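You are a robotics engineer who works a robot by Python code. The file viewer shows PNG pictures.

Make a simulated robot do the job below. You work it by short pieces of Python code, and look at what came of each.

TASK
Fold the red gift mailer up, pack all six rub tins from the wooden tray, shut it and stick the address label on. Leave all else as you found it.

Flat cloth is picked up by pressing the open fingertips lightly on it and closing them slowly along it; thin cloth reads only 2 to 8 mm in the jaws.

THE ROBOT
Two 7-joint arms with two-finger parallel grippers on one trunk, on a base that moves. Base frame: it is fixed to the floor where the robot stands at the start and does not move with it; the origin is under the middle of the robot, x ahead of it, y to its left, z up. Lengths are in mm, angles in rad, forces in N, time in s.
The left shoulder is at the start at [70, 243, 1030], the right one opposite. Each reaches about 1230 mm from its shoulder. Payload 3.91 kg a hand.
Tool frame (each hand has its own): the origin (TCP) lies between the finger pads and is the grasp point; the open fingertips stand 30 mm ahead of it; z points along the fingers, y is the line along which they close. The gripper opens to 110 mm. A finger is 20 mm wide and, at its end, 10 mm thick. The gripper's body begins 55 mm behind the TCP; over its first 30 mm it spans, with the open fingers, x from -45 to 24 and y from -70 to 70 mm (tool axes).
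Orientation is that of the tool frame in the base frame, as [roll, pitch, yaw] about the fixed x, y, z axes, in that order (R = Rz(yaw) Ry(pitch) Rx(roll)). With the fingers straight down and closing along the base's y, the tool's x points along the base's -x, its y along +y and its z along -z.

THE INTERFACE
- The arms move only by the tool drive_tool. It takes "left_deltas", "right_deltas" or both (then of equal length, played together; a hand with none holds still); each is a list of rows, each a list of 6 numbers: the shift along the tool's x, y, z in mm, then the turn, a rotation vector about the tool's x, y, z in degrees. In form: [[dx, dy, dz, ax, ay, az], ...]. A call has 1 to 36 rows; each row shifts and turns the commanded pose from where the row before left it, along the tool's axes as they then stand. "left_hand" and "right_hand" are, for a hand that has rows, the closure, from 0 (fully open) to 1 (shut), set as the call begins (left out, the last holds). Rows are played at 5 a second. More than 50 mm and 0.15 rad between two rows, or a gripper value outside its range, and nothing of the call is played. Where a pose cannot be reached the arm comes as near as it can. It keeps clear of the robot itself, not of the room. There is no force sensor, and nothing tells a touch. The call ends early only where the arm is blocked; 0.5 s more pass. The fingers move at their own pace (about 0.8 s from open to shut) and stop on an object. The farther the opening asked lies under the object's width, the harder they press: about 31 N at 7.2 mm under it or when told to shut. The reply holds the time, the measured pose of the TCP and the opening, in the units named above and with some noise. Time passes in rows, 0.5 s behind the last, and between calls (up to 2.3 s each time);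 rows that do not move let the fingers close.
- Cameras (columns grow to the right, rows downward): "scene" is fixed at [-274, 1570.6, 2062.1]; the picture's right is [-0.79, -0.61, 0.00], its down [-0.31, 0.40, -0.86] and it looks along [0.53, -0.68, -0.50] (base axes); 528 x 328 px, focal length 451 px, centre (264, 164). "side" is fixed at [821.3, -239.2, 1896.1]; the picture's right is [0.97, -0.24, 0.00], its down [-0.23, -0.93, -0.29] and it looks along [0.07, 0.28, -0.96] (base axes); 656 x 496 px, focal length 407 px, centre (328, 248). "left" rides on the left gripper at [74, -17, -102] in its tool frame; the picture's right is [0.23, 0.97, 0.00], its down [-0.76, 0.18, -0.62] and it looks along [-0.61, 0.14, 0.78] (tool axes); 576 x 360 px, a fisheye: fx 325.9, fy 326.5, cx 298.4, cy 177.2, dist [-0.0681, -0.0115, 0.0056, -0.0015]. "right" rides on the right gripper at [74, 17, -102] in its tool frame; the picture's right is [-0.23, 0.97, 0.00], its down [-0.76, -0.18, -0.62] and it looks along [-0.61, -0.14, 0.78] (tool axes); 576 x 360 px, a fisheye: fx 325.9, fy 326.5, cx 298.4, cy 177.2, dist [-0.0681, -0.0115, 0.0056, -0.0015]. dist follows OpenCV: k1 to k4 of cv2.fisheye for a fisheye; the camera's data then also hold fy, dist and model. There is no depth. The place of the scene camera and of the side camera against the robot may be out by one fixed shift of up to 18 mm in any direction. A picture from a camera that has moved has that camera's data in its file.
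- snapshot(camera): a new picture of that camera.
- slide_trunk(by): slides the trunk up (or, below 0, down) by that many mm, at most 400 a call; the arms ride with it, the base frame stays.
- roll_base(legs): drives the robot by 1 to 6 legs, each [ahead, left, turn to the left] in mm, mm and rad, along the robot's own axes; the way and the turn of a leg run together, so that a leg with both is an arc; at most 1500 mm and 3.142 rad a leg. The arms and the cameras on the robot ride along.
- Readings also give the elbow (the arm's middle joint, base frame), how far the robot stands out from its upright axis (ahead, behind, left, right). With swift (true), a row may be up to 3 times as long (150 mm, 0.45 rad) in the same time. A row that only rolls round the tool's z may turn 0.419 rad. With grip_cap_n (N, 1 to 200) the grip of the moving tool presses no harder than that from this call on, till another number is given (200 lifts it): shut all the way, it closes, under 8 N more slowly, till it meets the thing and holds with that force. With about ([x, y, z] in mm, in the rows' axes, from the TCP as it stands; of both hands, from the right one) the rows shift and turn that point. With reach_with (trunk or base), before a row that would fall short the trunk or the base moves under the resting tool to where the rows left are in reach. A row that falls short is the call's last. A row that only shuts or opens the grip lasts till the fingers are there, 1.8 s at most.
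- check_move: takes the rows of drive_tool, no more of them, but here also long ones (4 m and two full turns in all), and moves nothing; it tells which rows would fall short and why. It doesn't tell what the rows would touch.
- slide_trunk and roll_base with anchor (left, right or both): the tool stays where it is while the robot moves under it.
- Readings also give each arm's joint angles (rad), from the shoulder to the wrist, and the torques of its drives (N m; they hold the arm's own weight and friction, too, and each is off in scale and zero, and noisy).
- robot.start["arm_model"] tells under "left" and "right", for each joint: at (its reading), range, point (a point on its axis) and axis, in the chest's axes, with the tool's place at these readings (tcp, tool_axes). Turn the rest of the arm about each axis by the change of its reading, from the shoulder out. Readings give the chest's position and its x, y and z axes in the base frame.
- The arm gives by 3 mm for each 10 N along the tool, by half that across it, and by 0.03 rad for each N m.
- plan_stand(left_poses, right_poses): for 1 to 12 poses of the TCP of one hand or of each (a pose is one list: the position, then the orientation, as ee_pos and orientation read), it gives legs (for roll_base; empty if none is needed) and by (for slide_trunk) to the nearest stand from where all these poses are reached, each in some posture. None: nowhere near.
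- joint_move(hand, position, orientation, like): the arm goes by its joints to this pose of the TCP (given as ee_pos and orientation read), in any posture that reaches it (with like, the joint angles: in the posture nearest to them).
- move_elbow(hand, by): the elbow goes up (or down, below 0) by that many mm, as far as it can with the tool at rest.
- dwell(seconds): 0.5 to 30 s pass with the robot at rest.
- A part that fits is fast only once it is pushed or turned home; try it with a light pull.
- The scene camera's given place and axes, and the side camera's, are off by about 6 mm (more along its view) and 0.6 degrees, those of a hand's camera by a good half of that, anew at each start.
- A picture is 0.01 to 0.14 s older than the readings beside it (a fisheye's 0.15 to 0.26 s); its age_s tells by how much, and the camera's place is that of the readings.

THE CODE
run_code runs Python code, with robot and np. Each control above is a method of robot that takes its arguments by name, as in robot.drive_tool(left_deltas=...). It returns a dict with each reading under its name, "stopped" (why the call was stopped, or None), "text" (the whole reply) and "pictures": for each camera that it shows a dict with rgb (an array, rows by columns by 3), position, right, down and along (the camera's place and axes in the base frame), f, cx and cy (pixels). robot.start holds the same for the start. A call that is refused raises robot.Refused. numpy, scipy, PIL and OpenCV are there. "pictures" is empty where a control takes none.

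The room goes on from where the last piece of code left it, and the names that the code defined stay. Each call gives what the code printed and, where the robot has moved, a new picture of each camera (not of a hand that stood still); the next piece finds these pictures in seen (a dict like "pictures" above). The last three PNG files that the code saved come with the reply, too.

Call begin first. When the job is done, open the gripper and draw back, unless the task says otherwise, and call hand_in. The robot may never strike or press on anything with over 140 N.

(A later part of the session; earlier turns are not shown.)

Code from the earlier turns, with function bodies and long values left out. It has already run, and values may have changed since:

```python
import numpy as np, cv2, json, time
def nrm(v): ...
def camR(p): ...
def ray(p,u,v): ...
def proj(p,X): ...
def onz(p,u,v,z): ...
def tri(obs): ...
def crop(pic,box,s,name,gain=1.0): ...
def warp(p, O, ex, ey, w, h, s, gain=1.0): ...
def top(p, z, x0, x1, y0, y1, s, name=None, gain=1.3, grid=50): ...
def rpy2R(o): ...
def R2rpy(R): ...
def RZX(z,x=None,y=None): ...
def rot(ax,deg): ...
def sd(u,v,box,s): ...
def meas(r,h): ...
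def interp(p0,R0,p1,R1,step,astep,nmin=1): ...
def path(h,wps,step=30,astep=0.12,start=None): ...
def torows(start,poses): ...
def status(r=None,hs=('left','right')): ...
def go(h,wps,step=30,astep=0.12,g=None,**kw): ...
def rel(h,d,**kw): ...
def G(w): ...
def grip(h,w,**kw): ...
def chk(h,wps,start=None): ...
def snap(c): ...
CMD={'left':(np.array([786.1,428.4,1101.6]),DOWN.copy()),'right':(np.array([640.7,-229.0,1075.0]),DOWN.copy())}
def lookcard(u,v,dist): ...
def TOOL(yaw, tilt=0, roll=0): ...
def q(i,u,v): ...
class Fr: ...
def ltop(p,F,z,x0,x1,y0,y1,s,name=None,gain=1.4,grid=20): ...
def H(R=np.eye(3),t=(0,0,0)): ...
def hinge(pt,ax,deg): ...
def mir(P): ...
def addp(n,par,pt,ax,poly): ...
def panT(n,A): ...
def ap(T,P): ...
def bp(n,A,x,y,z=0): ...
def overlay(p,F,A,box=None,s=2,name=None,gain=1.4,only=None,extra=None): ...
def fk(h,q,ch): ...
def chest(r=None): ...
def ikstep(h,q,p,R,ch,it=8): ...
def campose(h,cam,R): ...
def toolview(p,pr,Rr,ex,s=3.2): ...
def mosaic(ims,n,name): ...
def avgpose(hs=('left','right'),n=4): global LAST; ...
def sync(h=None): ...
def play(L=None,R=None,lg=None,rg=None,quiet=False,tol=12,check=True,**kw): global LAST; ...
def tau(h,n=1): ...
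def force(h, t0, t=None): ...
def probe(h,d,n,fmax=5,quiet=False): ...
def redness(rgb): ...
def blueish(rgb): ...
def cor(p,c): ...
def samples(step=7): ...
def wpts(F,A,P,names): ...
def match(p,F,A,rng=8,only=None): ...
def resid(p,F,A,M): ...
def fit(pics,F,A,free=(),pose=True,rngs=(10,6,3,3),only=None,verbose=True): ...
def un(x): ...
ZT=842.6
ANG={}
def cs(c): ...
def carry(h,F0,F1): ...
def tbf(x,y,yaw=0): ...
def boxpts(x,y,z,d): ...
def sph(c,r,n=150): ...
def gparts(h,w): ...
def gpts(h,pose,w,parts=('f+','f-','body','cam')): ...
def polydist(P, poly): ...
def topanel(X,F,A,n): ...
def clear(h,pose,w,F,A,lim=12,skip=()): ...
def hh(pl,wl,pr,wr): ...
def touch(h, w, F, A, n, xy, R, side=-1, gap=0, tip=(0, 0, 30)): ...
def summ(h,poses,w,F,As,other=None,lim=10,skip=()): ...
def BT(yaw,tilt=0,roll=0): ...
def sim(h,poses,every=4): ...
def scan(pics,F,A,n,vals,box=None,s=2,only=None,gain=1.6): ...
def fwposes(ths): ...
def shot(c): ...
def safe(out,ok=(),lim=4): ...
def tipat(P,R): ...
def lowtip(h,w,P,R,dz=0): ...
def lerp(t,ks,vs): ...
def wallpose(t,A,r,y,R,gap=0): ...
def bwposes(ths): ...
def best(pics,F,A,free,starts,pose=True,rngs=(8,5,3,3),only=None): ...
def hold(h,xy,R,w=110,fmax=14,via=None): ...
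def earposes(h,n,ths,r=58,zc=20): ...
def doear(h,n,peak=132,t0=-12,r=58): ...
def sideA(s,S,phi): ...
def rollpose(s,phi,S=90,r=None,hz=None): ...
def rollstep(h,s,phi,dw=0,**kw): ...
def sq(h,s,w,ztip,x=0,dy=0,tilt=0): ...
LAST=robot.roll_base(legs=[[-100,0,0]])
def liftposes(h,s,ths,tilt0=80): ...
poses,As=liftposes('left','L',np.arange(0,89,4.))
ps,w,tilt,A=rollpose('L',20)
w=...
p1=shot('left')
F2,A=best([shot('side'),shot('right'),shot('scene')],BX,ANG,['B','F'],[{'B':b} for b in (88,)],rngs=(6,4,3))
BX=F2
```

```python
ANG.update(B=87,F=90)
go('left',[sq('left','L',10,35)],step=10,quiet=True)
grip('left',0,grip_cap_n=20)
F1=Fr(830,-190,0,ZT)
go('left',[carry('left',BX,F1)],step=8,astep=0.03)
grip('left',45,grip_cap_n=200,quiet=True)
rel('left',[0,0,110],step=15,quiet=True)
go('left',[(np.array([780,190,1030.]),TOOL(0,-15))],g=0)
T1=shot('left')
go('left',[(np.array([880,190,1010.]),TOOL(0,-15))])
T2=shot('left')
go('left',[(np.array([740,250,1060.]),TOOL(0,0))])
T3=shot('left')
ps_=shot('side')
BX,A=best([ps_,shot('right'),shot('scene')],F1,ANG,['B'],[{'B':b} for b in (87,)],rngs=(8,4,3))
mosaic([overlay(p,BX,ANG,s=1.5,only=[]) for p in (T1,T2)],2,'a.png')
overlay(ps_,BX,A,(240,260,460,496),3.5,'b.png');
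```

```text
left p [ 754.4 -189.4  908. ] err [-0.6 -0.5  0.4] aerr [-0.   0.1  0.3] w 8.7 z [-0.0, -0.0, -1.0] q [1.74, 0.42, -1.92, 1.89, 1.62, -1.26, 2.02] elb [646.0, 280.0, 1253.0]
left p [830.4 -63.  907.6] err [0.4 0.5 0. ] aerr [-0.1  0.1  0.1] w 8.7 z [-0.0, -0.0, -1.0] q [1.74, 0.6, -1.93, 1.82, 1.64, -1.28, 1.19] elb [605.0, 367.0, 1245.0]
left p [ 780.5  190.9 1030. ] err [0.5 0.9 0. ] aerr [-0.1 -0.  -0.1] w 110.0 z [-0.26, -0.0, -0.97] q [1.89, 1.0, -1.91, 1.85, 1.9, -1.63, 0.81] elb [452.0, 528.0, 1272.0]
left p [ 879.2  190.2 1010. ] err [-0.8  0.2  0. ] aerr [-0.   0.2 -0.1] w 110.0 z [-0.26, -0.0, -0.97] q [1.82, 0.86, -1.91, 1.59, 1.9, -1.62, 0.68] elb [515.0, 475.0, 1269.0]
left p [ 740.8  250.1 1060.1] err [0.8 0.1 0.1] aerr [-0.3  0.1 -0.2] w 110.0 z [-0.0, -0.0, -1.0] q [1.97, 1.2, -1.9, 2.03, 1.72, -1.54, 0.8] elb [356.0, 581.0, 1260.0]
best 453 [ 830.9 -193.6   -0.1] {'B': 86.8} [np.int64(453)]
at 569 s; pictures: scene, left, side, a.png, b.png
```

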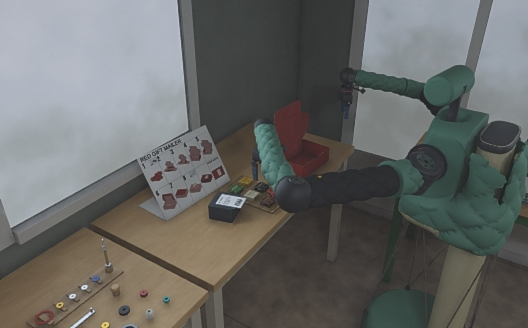

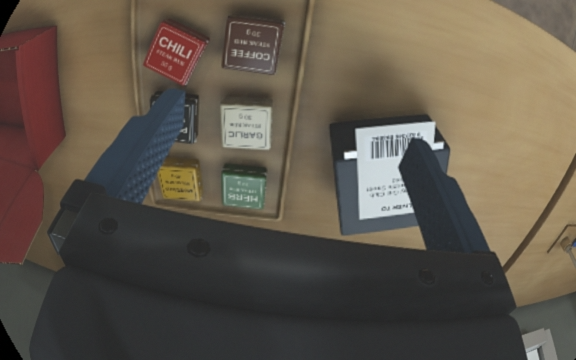

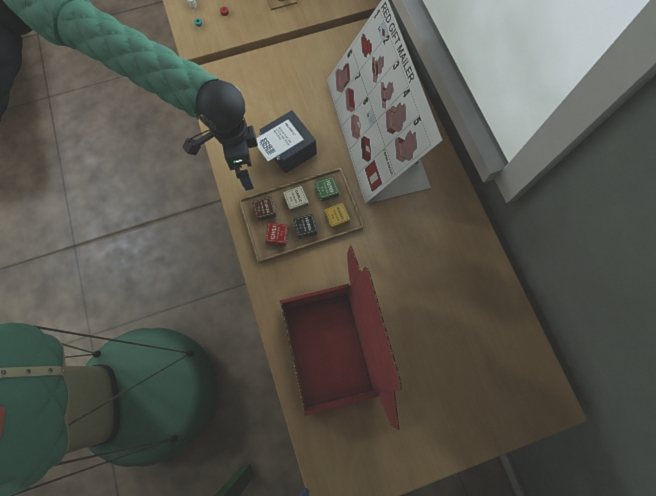

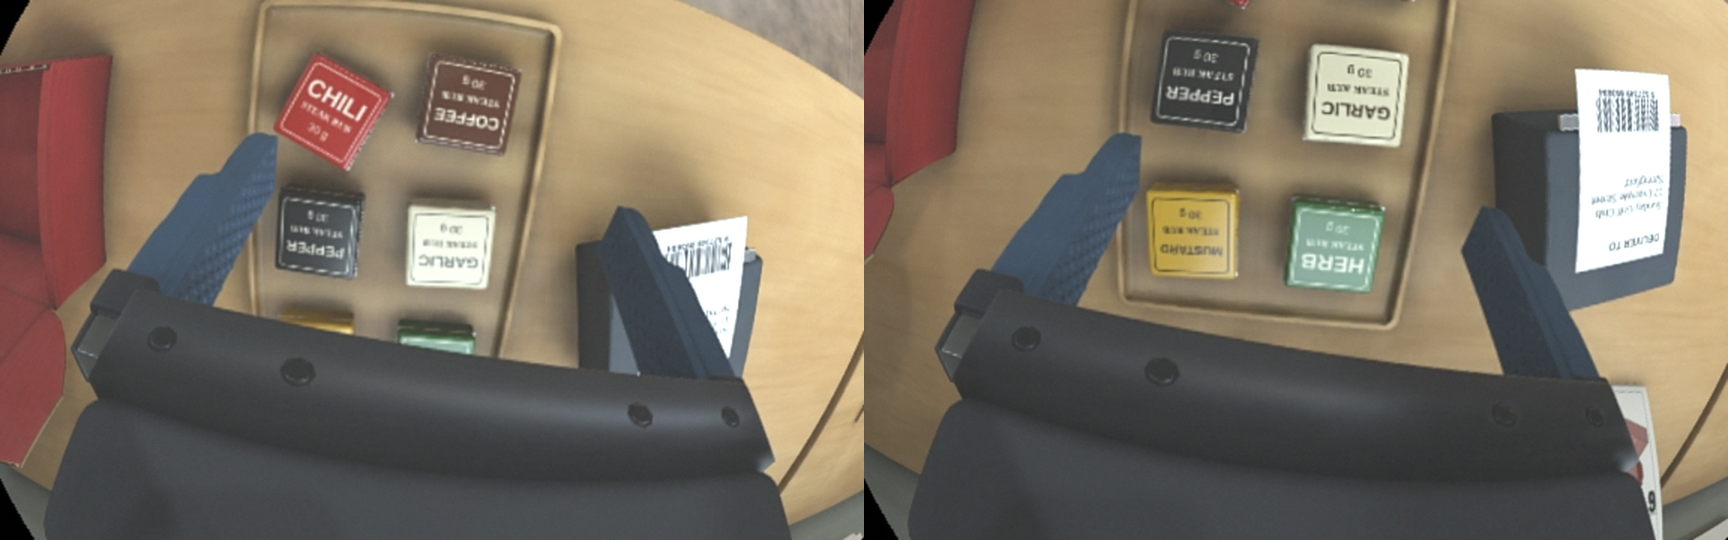

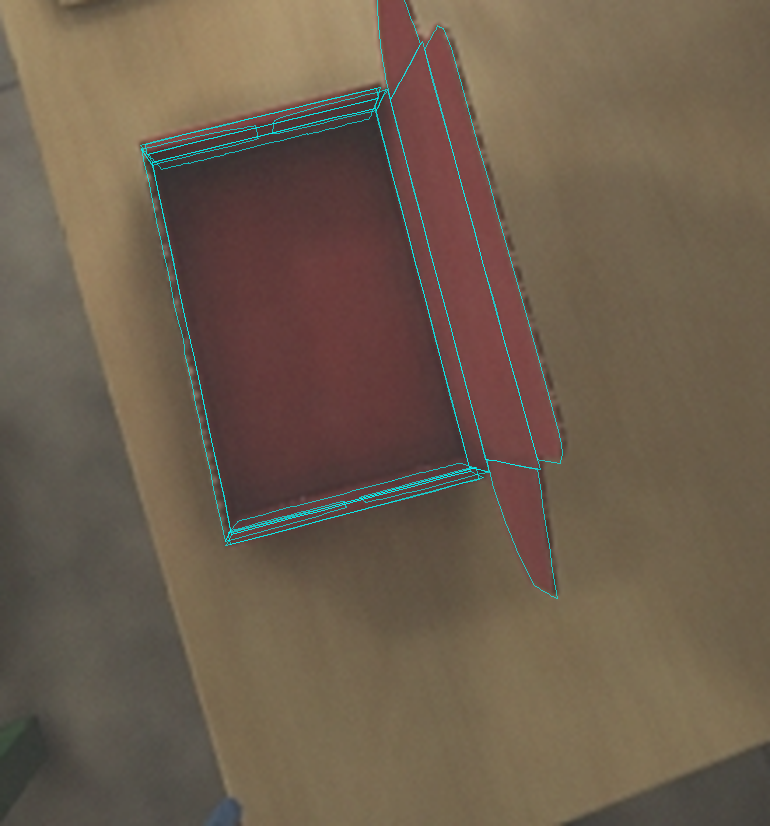

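```python
def m(p,u,v,i=0,s=1.5): return (p,(u-864*i+.5)/s-.5,(v+.5)/s-.5)
for a,b,c in [((408,206),(1310,45),(221,105)),((495,210),(1409,54),(271,109)),((489,289),(1399,146),(271,149)),((407,285),(1303,138),(221,146))]:
    print(tri([m(T1,*a),m(T2,*b,1),(T3,*c)]))
print('tray rim',tri([m(T2,1392,327,1),(T3,279,220)]), 'label',tri([m(T2,1576,69,1),(T3,355,128)]),tri([m(T2,1669,76,1),(T3,434,121)]),tri([m(T2,1576,272,1),(T3,360,219)]))
zt=866
top(T1,zt,690,900,70,300,3.7,'a.png',grid=20)
top(T2,zt,800,1010,70,300,3.7,'b.png',grid=20);
```

```text
(array([821.7, 184.2, 863.6]), array([1.2, 0.8, 1.3]))
(array([813.2, 236.2, 868.3]), array([2. , 0.7, 1.8]))
(array([866.1, 245.7, 862.8]), array([1.1, 1.3, 0.4]))
(array([872.5, 191.4, 865.6]), array([1.9, 0.9, 1.1]))
tray rim (array([984.8, 276.4, 853. ]), array([0.2, 0.2])) label (array([793.5, 312.2, 913.4]), array([0.2, 0.2])) (array([766.2, 382.9, 914.3]), array([0.7, 0.7])) (array([900.4, 354.5, 913.8]), array([0.6, 0.6]))
at 569 s; pictures: a.png, b.png
```

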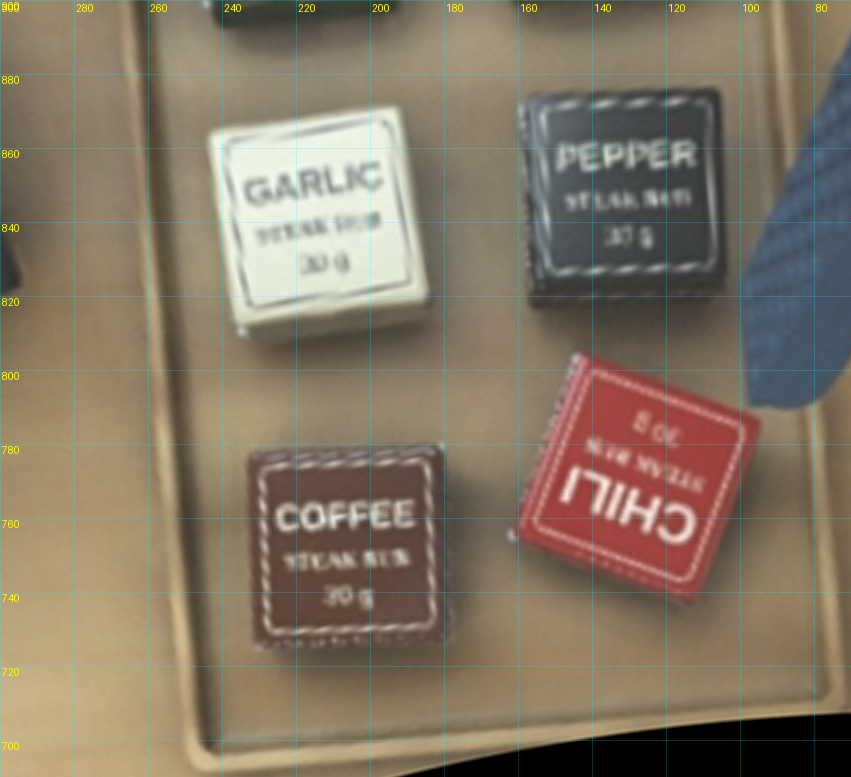

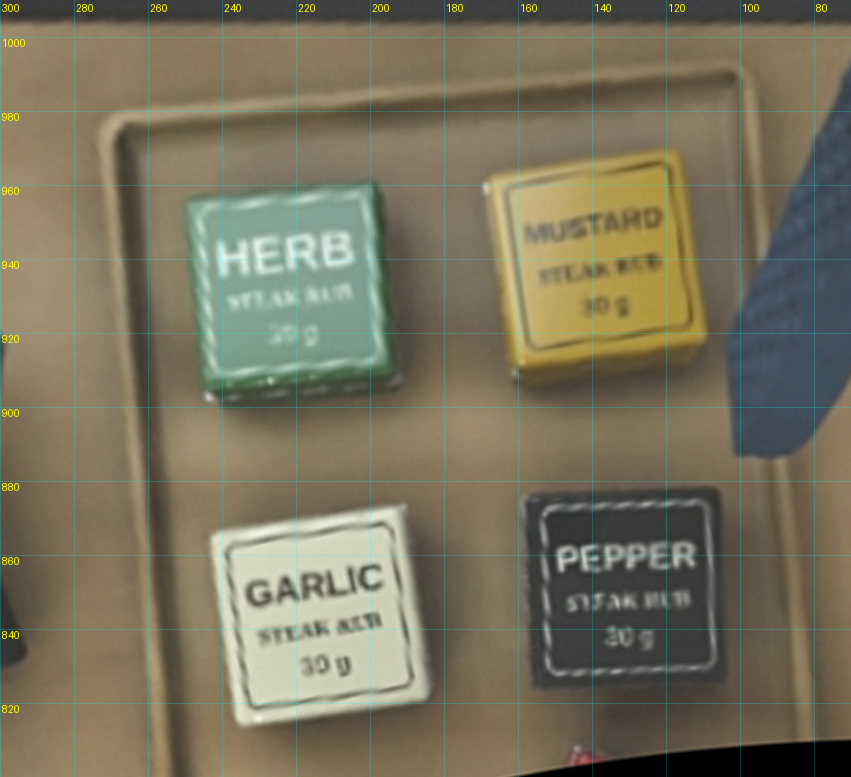

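```python
TIN={'mustard':(940,138.6,8),'herb':(933,221.3,5),'pepper':(850.3,130.3,1.5),'garlic':(842.8,213.8,8),'chili':(771.4,127,-20),'coffee':(752.2,206,2.4)}
def settle(h,p,R,n=3,tol=1.0):
    # correct the steady error of the arm
    m_,Q=avgpose([h],n)[h]; e=m_-p
    if np.linalg.norm(e)>tol and np.linalg.norm(e)<8: go(h,[(CMD[h][0]-e,None)],quiet=True)
    return e
def tinpose(x,y,yaw,z): return tipat([x,y,z],TOOL(yaw,10))
def tinsq(x,y,yaw,z=865): return [[np.array([x,y,z])+rot([0,0,1],yaw)@np.array([a,b,0])*26.5 for a,b in((1,1),(1,-1),(-1,-1),(-1,1),(1,1))]]
def hover(name):
    x,y,yaw=TIN[name]
    p,R=tinpose(x,y,yaw,875)
    go('left',[(np.array([p[0],p[1],max(CMD['left'][0][2],990)]),R),(p,R)],g=G(63),quiet=True)
    print('err',settle('left',p,R))
    return overlay(shot('left'),BX,ANG,s=1.5,only=[],extra=tinsq(x,y,yaw))
def pick(name):
    p,R=CMD['left']
    t0=tau('left',2)
    go('left',[(p+[0,0,-24],R)],step=6,quiet=True); f=force('left',t0); print('F',f)
    if f[2]>6: raise RuntimeError('touch')
    r=grip('left',0,grip_cap_n=15,quiet=True); print('w',r['left_width'])
    if not 48<r['left_width']<56: raise RuntimeError('width')
    r=go('left',[(CMD['left'][0]+[0,0,15],None)],step=6,quiet=True)
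    r=go('left',[(CMD['left'][0]+[0,0,100],None)],step=20,quiet=True); print('w',r['left_width'])
hover('mustard').save('a.png')
```

```text
err [-0.2 -1.6  0.7]
at 574 s; pictures: scene, left, side, a.png
```

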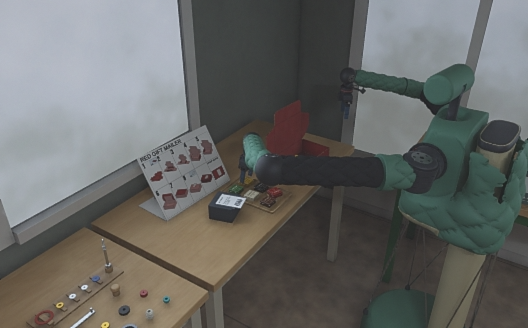

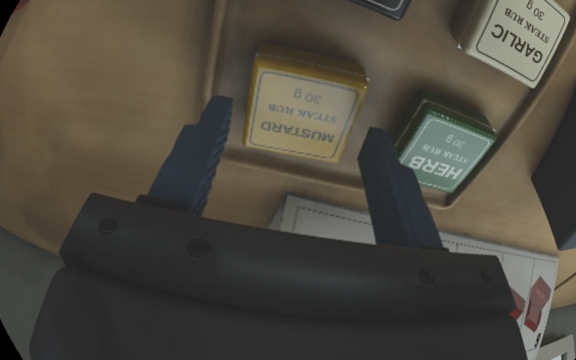

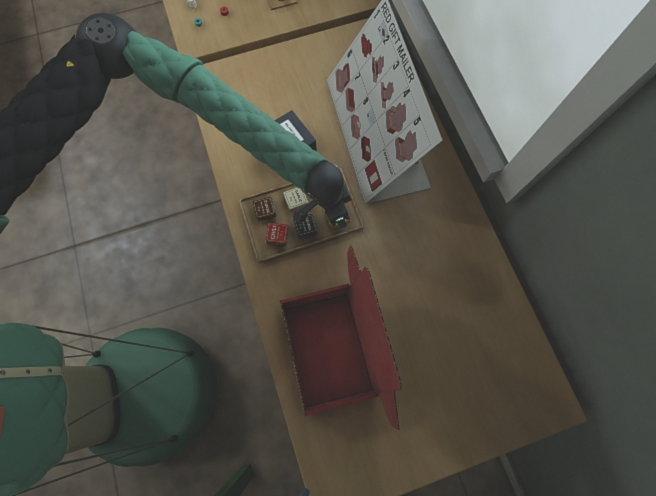

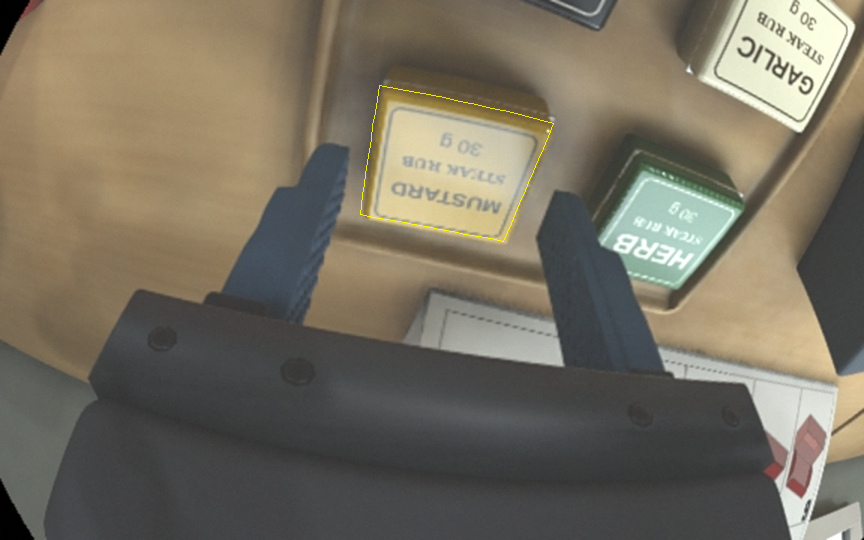

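```python
def place(xy,zrel=None):
    R=BT(0,10); z0=CMD['left'][0][2]
    p,_=tipat(BX.w(xy[0],xy[1],0),R)
    wps=[(np.array([min(CMD['left'][0][0],815),90,z0]),R),(np.array([min(p[0],815),p[1],z0]),R),(np.array([p[0],p[1],z0-30]),R),(p+[0,0,34],R)]
    safe(summ('left',path('left',wps,12)+[(p+[0,0,5],R)],63,BX,ANG,(CMD['right'],90)),ok=[('f','base'),('f','table')],lim=3)
    go('left',wps[:3],step=25,quiet=True); go('left',wps[3:],step=12,quiet=True)
    e=settle('left',*wps[3])
    if zrel is None:
        go('left',[(CMD['left'][0]+[0,0,-20],R)],step=6,quiet=True)
        probe('left',[0,0,-1.2],11,fmax=3)
    else:
        go('left',[(CMD['left'][0]+[0,0,zrel-34],R)],step=6,quiet=True)
    print('tip',BX.l(meas(LAST,'left')[0]+R[:,2]*30))
    grip('left',61,grip_cap_n=200,quiet=True)
    rel('left',[0,0,30],step=10,quiet=True)
    im=overlay(shot('left'),BX,ANG,s=1.5,only=[],gain=2)
    go('left',[(np.array([min(p[0],815),CMD['left'][0][1],z0]),R)],step=20,quiet=True)
    return im
pick('mustard')
place((41,-70)).save('a.png')
```

```text
F [-0.4  0.   1.1]
w 53.2
w 53.2
left {'hands': (117.6, 40), 'f-:IR': (3.5, 51), 'f-:tR': (6.5, 51), 'f+:base': (3.3, 51), 'f+:table': (6.3, 51), 'f-:base': (3.3, 51), 'f-:table': (6.3, 51), 'body:SR': (9.4, 51), 'body:tR': (5.5, 51), 'body:IR': (8.5, 51)}
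[ 865.4 -262.9  885.7] [-0.5 -1.4 -0.7] F [-0.6  0.2 -0.4]
[ 865.4 -262.9  884.5] [-0.1 -1.4 -0.2] F [ 0.5  0.1 -0.6]
[ 865.4 -262.9  883.3] [ 0.8 -2.   0.7] F [-0.6  0.4 -0.2]
[ 865.4 -262.9  882.1] [-1.3 -0.7  1.1] F [ 0.3  0.7 -0.6]
[ 865.4 -262.9  880.9] [ 1.2 -1.7  0.2] F [ 0.4  0.6 -2.3]
[ 865.4 -262.9  879.7] [ 1.5 -1.6 -0. ] F [-0.   0.6 -0.8]
[ 865.4 -262.9  878.5] [ 0.1 -3.   0.4] F [ 0.3  0.5 -0.9]
[ 865.4 -262.9  877.3] [ 0.9 -1.9  0.7] F [-0.3  0.1 -1. ]
[ 865.4 -262.9  876.1] [ 0.5 -2.   0.8] F [-0.3  0.2  1.7]
[ 865.4 -262.9  874.9] [ 0.6 -2.   1.9] F [-1.4  0.8  3.4]
tip [ 40.4 -71.2   4.7]
at 600 s; pictures: scene, left, side, a.png
```

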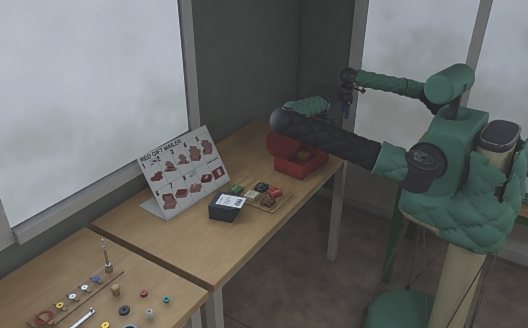

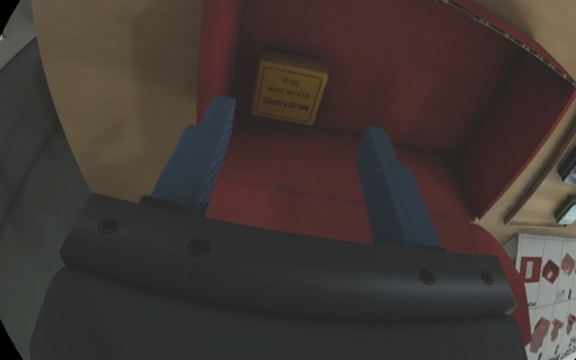

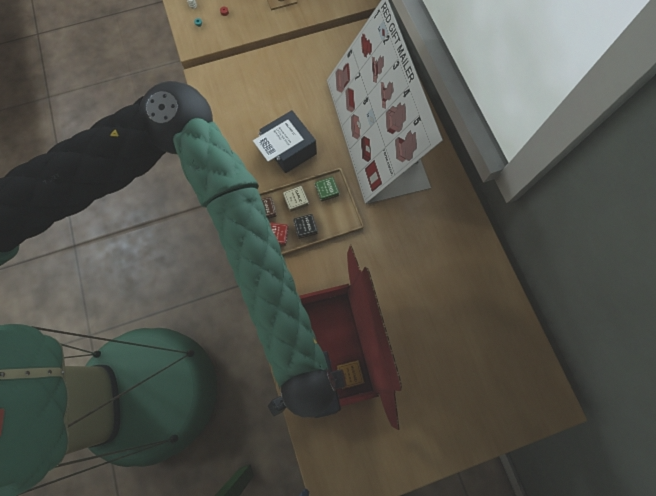

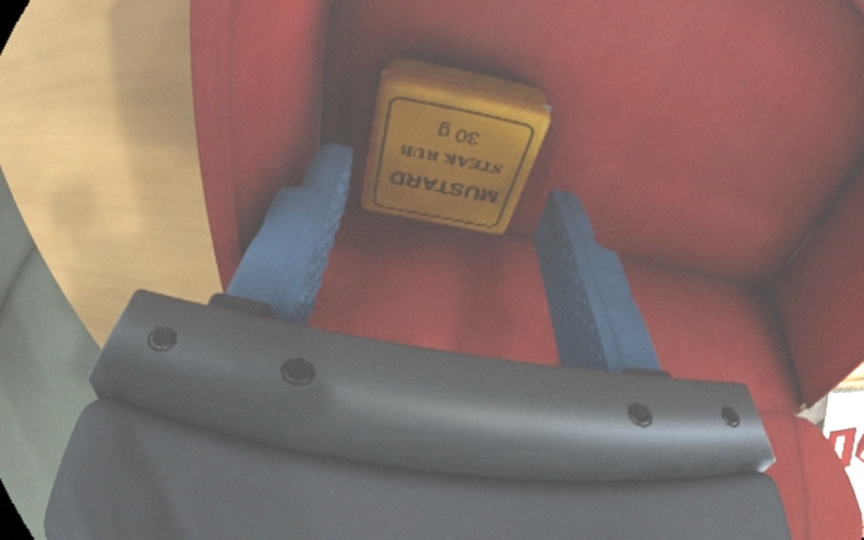

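```python
ims=[]
for name,xy in (('herb',(41,0)),('pepper',(41,71))):
    go('left',[(np.array([815,110,CMD['left'][0][2]]),None)],quiet=True)
    ims.append(hover(name)); pick(name); ims.append(place(xy,4.3))
mosaic(ims,2,'a.png')
```

```text
err [ 0.9 -2.6  0.1]
F [-0.3 -0.6  0.2]
w 53.4
w 53.4
left {'hands': (182.5, 38), 'f+:base': (3.3, 49), 'f+:table': (6.3, 49), 'f-:base': (3.3, 49), 'f-:table': (6.3, 49)}
tip [41.9 -1.1  4.5]
err [ 1.2 -0.2 -0.4]
F [ 0.5 -0.6 -1.3]
w 53.1
w 53.1
left {'hands': (250.5, 22), 'f+:IL': (2.5, 33), 'f+:tL': (5.5, 33), 'f+:base': (3.3, 33), 'f+:table': (6.3, 33), 'f-:base': (3.3, 33), 'f-:table': (6.3, 33), 'body:SL': (9.1, 33), 'body:tL': (5.5, 33), 'body:IL': (8.5, 33)}
Traceback (most recent call last):
  File "code75", line 5, in <module>
    ims.append(hover(name)); pick(name); ims.append(place(xy,4.3))
                                                    ~~~~~^^^^^^^^
  File "code74", line 6, in place
    safe(summ('left',path('left',wps,12)+[(p+[0,0,5],R)],63,BX,ANG,(CMD['right'],90)),ok=[('f','base'),('f','table')],lim=3)
    ~~~~^^^^^^^^^^^^^^^^^^^^^^^^^^^^^^^^^^^^^^^^^^^^^^^^^^^^^^^^^^^^^^^^^^^^^^^^^^^^^^^^^^^^^^^^^^^^^^^^^^^^^^^^^^^^^^^^^^^^
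  File "code35", line 10, in safe
    if bad: raise RuntimeError('clearance '+str(bad))
            ^^^^^^^^^^^^^^^^^^^^^^^^^^^^^^^^^^^^^^^^^
RuntimeError: clearance {'f+:IL': (2.5, 33)}
at 642 s; pictures: scene, left, side
```

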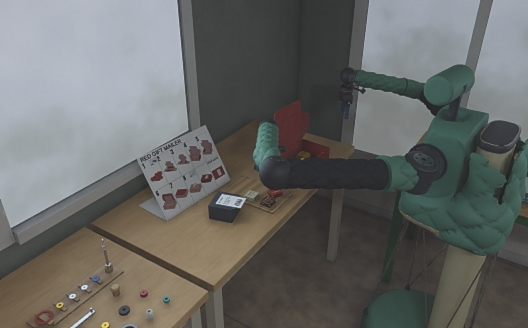

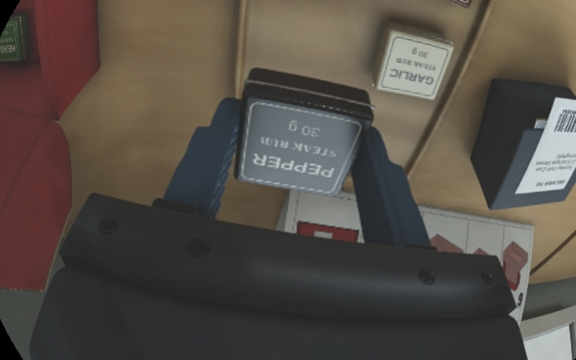

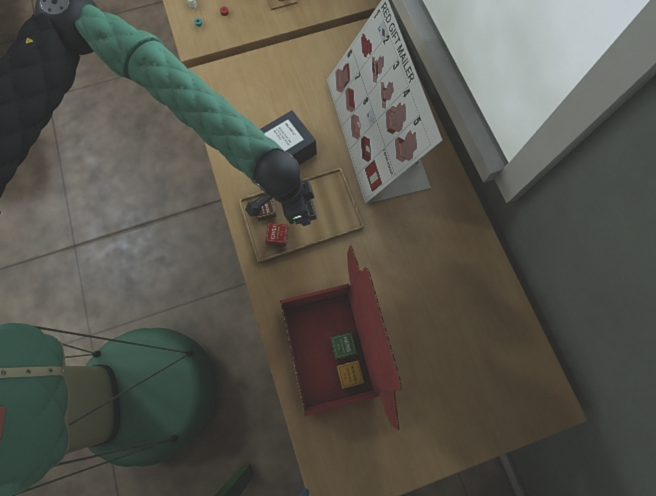

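```python
ims=[place((41,70),4.3)]
for name,xy in (('garlic',(-21,-70)),):
    go('left',[(np.array([815,110,CMD['left'][0][2]]),None)],quiet=True)
    ims.append(hover(name)); pick(name); ims.append(place(xy,4.3))
go('left',[(np.array([780,110,CMD['left'][0][2]]),None)],quiet=True)
ims.append(hover('coffee'))
mosaic(ims,2,'a.png')
```

```text
left {'hands': (249.5, 22), 'f+:IL': (3.5, 33), 'f+:tL': (6.5, 33), 'f+:base': (3.3, 33), 'f+:table': (6.3, 33), 'f-:base': (3.3, 33), 'f-:table': (6.3, 33), 'body:SL': (9.4, 33), 'body:tL': (5.5, 33), 'body:IL': (8.5, 33)}
tip [43.2 71.2  6.3]
err [ 1.1  0.7 -0.6]
F [-0.3 -0.9 -1. ]
w 53.1
w 53.1
left {'hands': (114.6, 40), 'f-:IR': (3.5, 49), 'f-:tR': (6.5, 49), 'f+:base': (3.3, 49), 'f+:table': (6.3, 49), 'f-:base': (3.3, 49), 'f-:table': (6.3, 49), 'body:SR': (9.4, 49), 'body:tR': (5.5, 49), 'body:IR': (8.5, 49)}
tip [-20.5 -68.3   5.4]
err [-0.3 -1.3 -0.1]
at 692 s; pictures: scene, left, side, a.png
```

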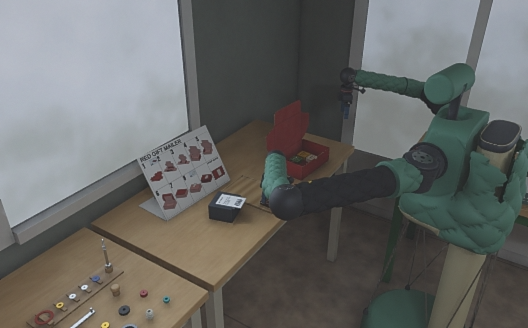

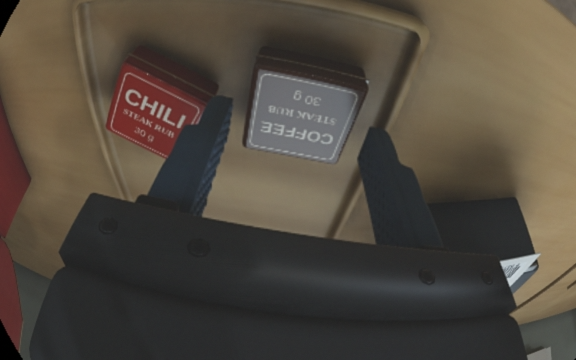

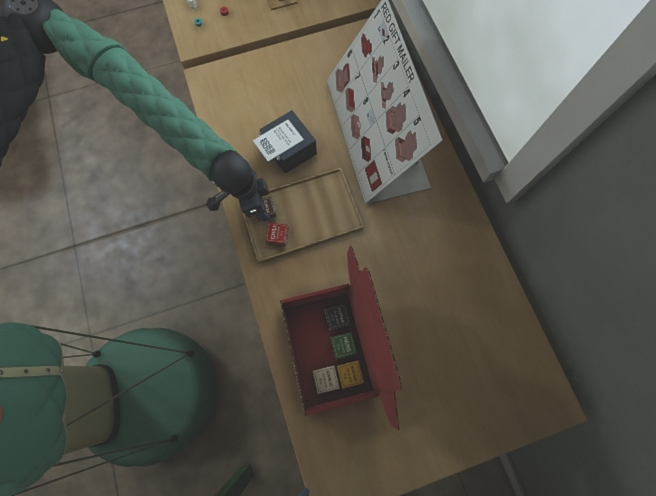

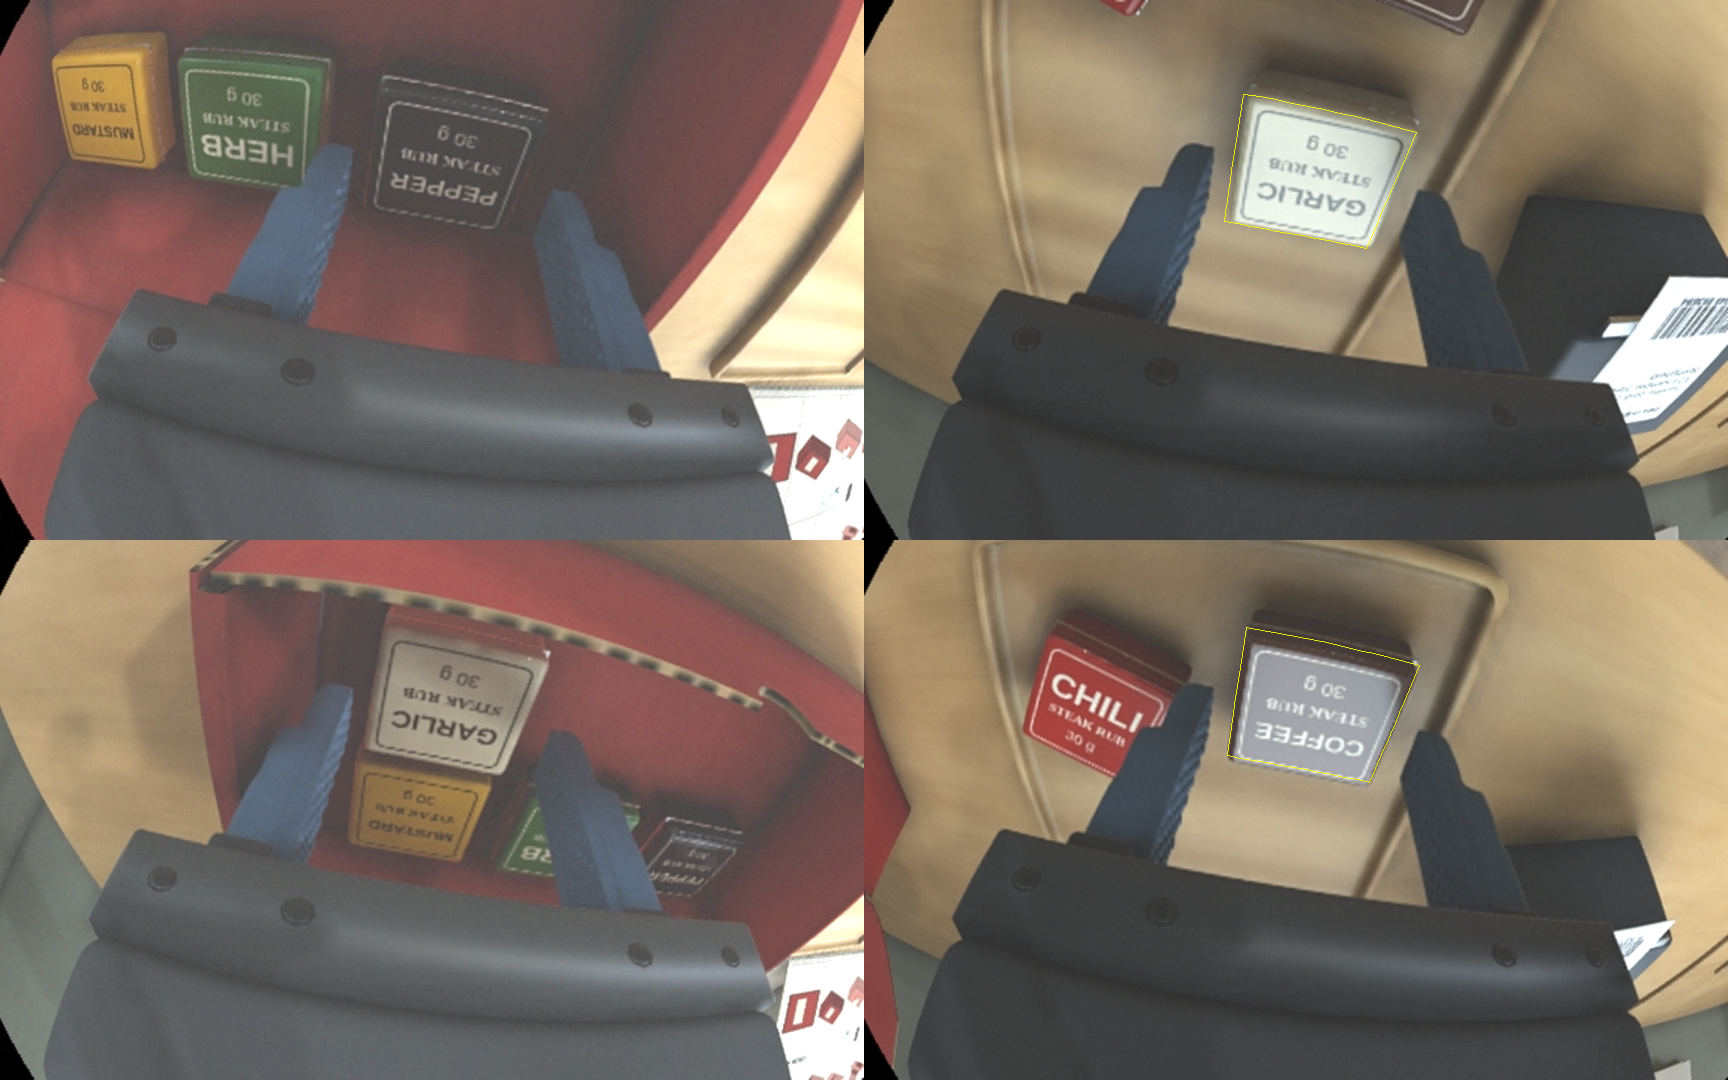

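```python
rel('left',[0,1.5,0],quiet=True)
pick('coffee'); ims=[place((-21,1),4.0)]
go('left',[(np.array([780,110,CMD['left'][0][2]]),None)],quiet=True)
ims.append(hover('chili')); pick('chili'); ims.append(place((-21,70),4.0))
go('left',[(np.array([720,80,1080.]),TOOL(-20,0))])
ps_=shot('side')
BX,A=best([ps_,shot('right'),shot('scene')],BX,ANG,['B'],[{'B':b} for b in (87,)],rngs=(6,4,3))
mosaic(ims,2,'a.png')
overlay(ps_,BX,A,(240,230,460,466),4,'b.png',only=['base','F'],gain=1.8);
```

```text
F [ 0.   0.7 -0.3]
w 53.4
w 53.4
left {'hands': (181.4, 34), 'f+:base': (3.3, 43), 'f+:table': (6.3, 43), 'f-:base': (3.3, 43), 'f-:table': (6.3, 43)}
tip [-19.9   4.1   6. ]
err [ 0.2  0.8 -0.3]
F [ 1.1 -0.9 -1.7]
w 53.4
w 53.4
left {'hands': (248.1, 22), 'f+:IL': (3.5, 31), 'f+:tL': (6.5, 31), 'f+:base': (3.3, 31), 'f+:table': (6.3, 31), 'f-:base': (3.3, 31), 'f-:table': (6.3, 31), 'body:SL': (9.4, 31), 'body:tL': (5.5, 31), 'body:IL': (8.5, 31)}
tip [-21.8  70.9   6.8]
left p [ 720.4   79.3 1079.8] err [ 0.4 -0.7 -0.2] aerr [ 0. -0. -0.] w 61.2 z [0.0, 0.0, -1.0] q [1.92, 0.96, -1.79, 2.12, 1.76, -1.52, 0.78] elb [462.0, 513.0, 1295.0]
best 337 [ 829.1 -194.5   -0. ] {'B': 86.4} [np.int64(337)]
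at 740 s; pictures: scene, left, side, a.png, b.png
```

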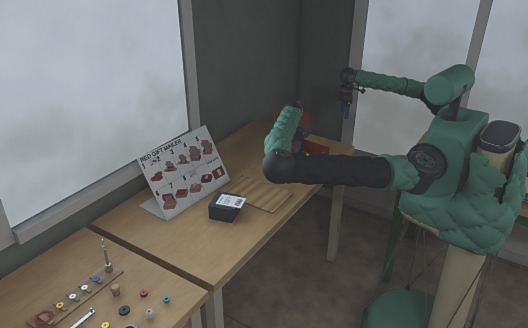

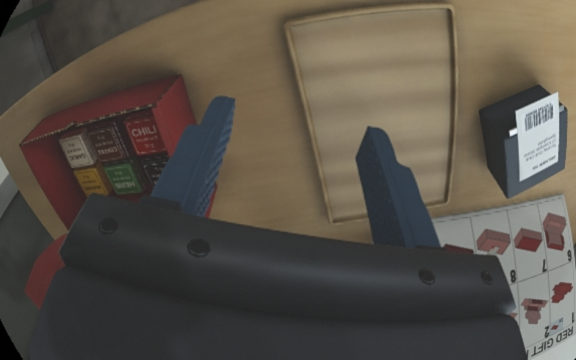

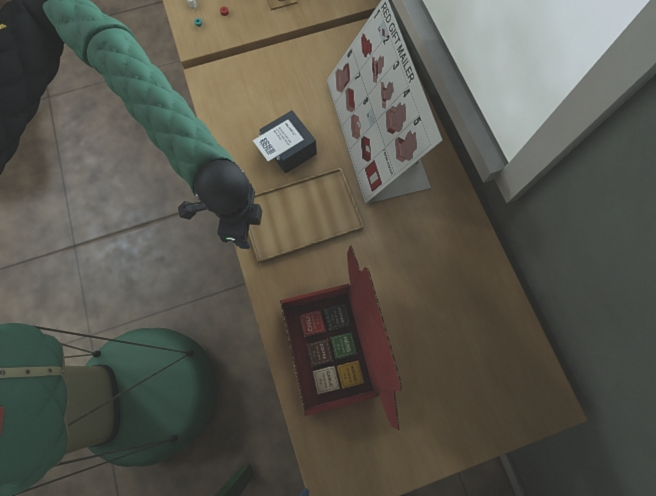

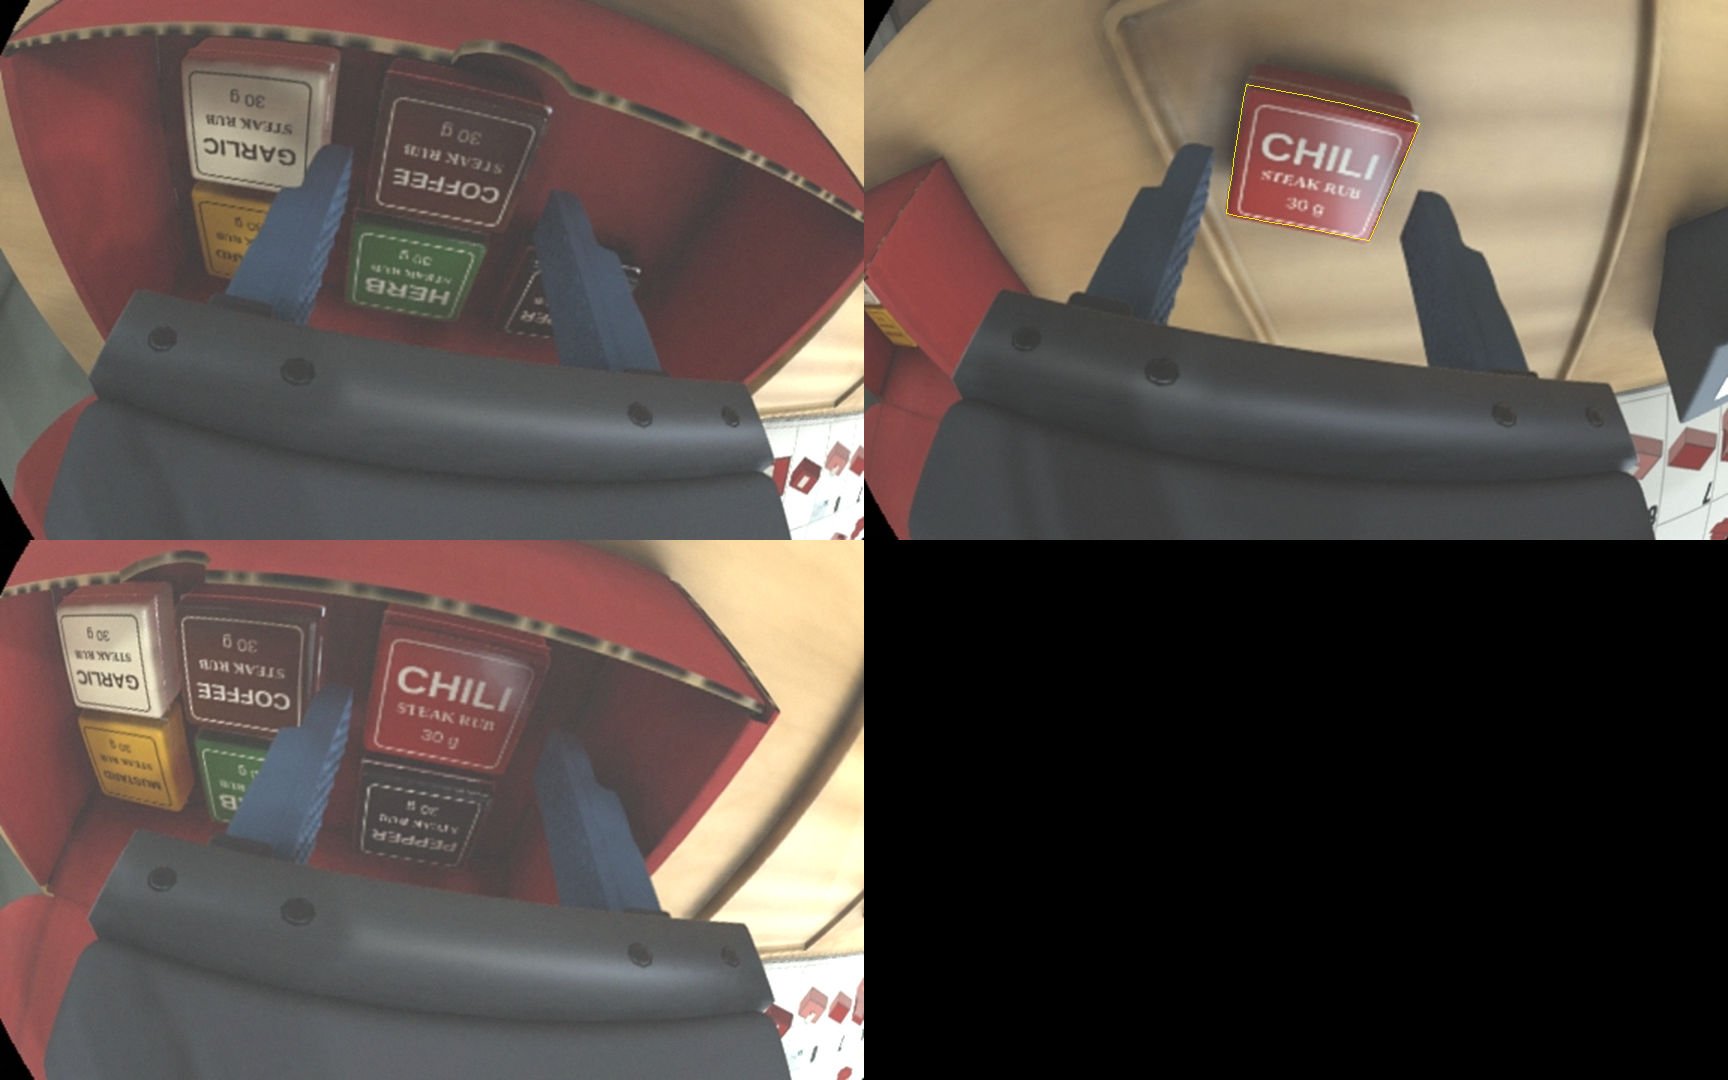

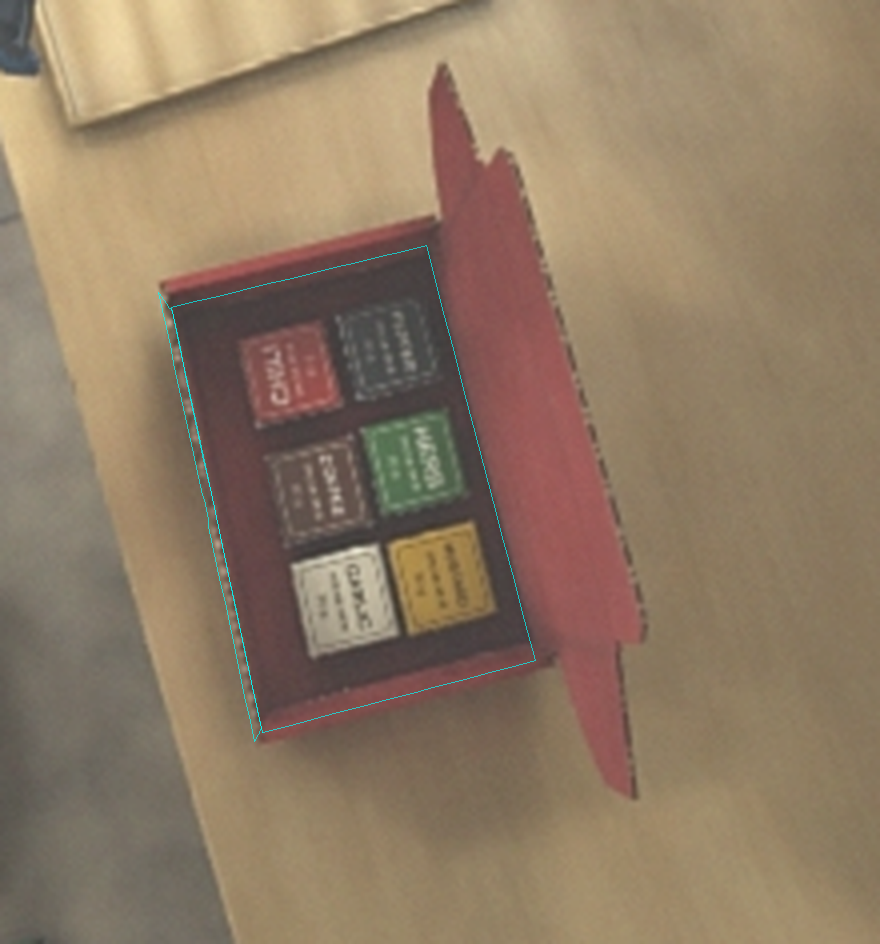

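```python
BX=Fr(829.8,-194.2,0,ZT); ANG.update(B=86.5,lid=0,DL=0,DR=3,T=0)
def flappose(n,phi,d=36,s=108,tilt=48,back=0,A=None):
    sy=1 if n=='DL' else -1
    A=dict(A or ANG,**{n:phi}); T=panT(n,A)
    tip=BX.w(ap(T,[160.5+s,sy*(119.5+d),-1.0])); out=BX.R@T[:3,:3]@np.array([0,sy,0.]); up=BX.R@T[:3,:3]@np.array([1.,0,0])
    z=-out*np.sin(np.radians(tilt))-up*np.cos(np.radians(tilt))
    R=RZX(z,x=out-up)
    return (tip-z*(30+back),R),A
for h,n in (('left','DL'),('right','DR')):
    PA=[flappose(n,t) for t in range(0,143,6)]
    summ(h,[p for p,_ in PA],3,BX,[a for _,a in PA],lim=20)
    pre=flappose(n,ANG[n],back=70)[0]
    wps=[(pre[0]+[-60,0,30],pre[1]),pre]
    summ(h,path(h,wps),30,BX,ANG,lim=20)
    chk(h,wps+[p for p,_ in PA[::4]]+[PA[-1][0]]); sim(h,path(h,wps)+[p for p,_ in PA],6)
```

```text
left {'f+:DL': (0.0, 0), 'f-:DL': (0.5, 0), 'f-:lid': (11.8, 23), 'body:T': (14.7, 23)}
left {}
left every row is in reach
0 [1.89, 0.97, -1.77, 2.08, 1.75, -1.46, 0.65] 0 0 elb [ 463.  515. 1284.] wr [ 726.   89. 1273.]
6 [1.74, 1.0, -1.62, 1.93, 1.91, -1.16, -0.12] 0 0 elb [ 462.  523. 1240.] wr [ 788.  145. 1271.]
12 [1.55, 0.89, -1.44, 1.64, 2.24, -1.16, -0.9] 0 0 elb [ 509.  487. 1184.] wr [ 898.  177. 1240.]
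18 [1.56, 0.86, -1.58, 1.73, 2.0, -0.84, -0.53] 0 0 elb [ 524.  474. 1183.] wr [ 873.  115. 1177.]
24 [1.75, 0.85, -1.8, 1.98, 1.18, -0.76, 0.73] 0 0 elb [ 522.  471. 1247.] wr [ 774.   43. 1183.]
30 [1.75, 0.67, -1.78, 2.02, 0.87, -1.3, 1.51] 0 0 elb [ 582.  398. 1257.] wr [ 735.  -74. 1186.]
36 [1.73, 0.44, -1.76, 1.84, 0.98, -1.78, 1.97] 0 0 elb [ 641.  286. 1259.] wr [ 772. -191. 1184.]
38 [1.71, 0.37, -1.75, 1.74, 1.04, -1.9, 2.1] 0 0 elb [ 655.  251. 1253.] wr [ 800. -222. 1182.]
right {'f+:DR': (0.5, 0), 'f-:DR': (0.0, 0), 'f+:lid': (11.8, 23), 'body:T': (14.7, 23)}
right {}
right every row is in reach
0 [1.37, 1.05, -1.14, 1.98, 1.6, -1.76, 0.14] 0 0 elb [ 440. -846. 1139.] wr [ 765. -490. 1274.]
6 [1.25, 1.01, -0.99, 1.82, 1.85, -1.45, -0.45] 0 0 elb [ 447. -837. 1105.] wr [ 820. -546. 1268.]
12 [1.2, 0.86, -0.93, 1.53, 1.99, -1.42, -0.87] 0 0 elb [ 502. -784. 1067.] wr [ 925. -565. 1221.]
18 [1.15, 0.93, -1.02, 1.82, 1.62, -1.05, -0.26] 0 0 elb [ 471. -809. 1060.] wr [ 835. -487. 1180.]
24 [1.19, 0.91, -1.11, 2.04, 0.98, -1.18, 0.69] 0 0 elb [ 483. -801. 1068.] wr [ 753. -396. 1185.]
30 [1.24, 0.71, -1.17, 2.04, 0.64, -1.7, 1.3] 0 0 elb [ 557. -722. 1057.] wr [ 739. -273. 1186.]
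36 [1.64, 0.53, -1.66, 1.82, 0.93, -1.94, 2.0] 0 0 elb [ 628. -635. 1213.] wr [ 800. -166. 1182.]
at 740 s; pictures: scene, side
```

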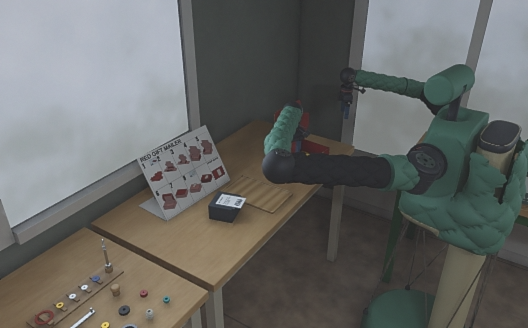

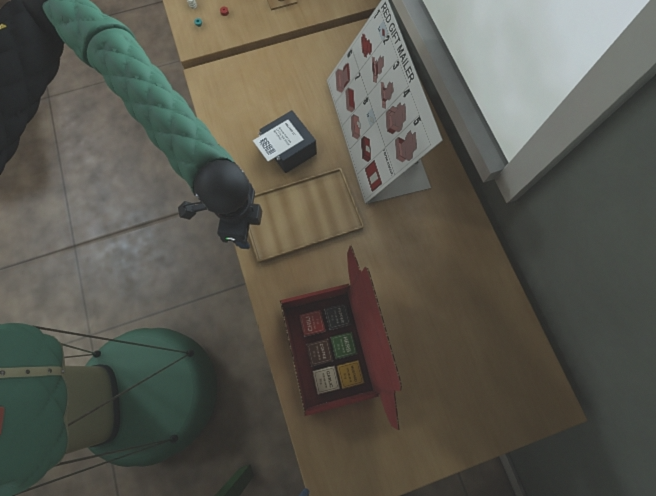

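```python
pre=flappose('DL',0,back=70)[0]
go('left',[(pre[0]+[-60,0,30],pre[1]),pre],g=G(32))
pl_=shot('left')
F2,A=best([shot('side'),pl_,shot('scene')],BX,ANG,['B','lid','DL'],[{}],rngs=(6,4,3))
overlay(pl_,BX,ANG,s=2,name='a.png',gain=1.6);
```

```text
left p [ 932.1   35.5 1095.1] err [ 2.  -0.1  1.6] aerr [-0.2 -0.1 -0.2] w 32.5 z [-0.04, -0.75, -0.66] q [1.53, 0.84, -1.43, 1.56, 2.24, -1.18, -0.95] elb [528.0, 474.0, 1175.0]
best 438 [ 833.4 -195.4   -0.7] {'B': 87.4, 'lid': -0.3, 'DL': 2.0} [np.int64(438)]
at 744 s; pictures: scene, left, side, a.png
```

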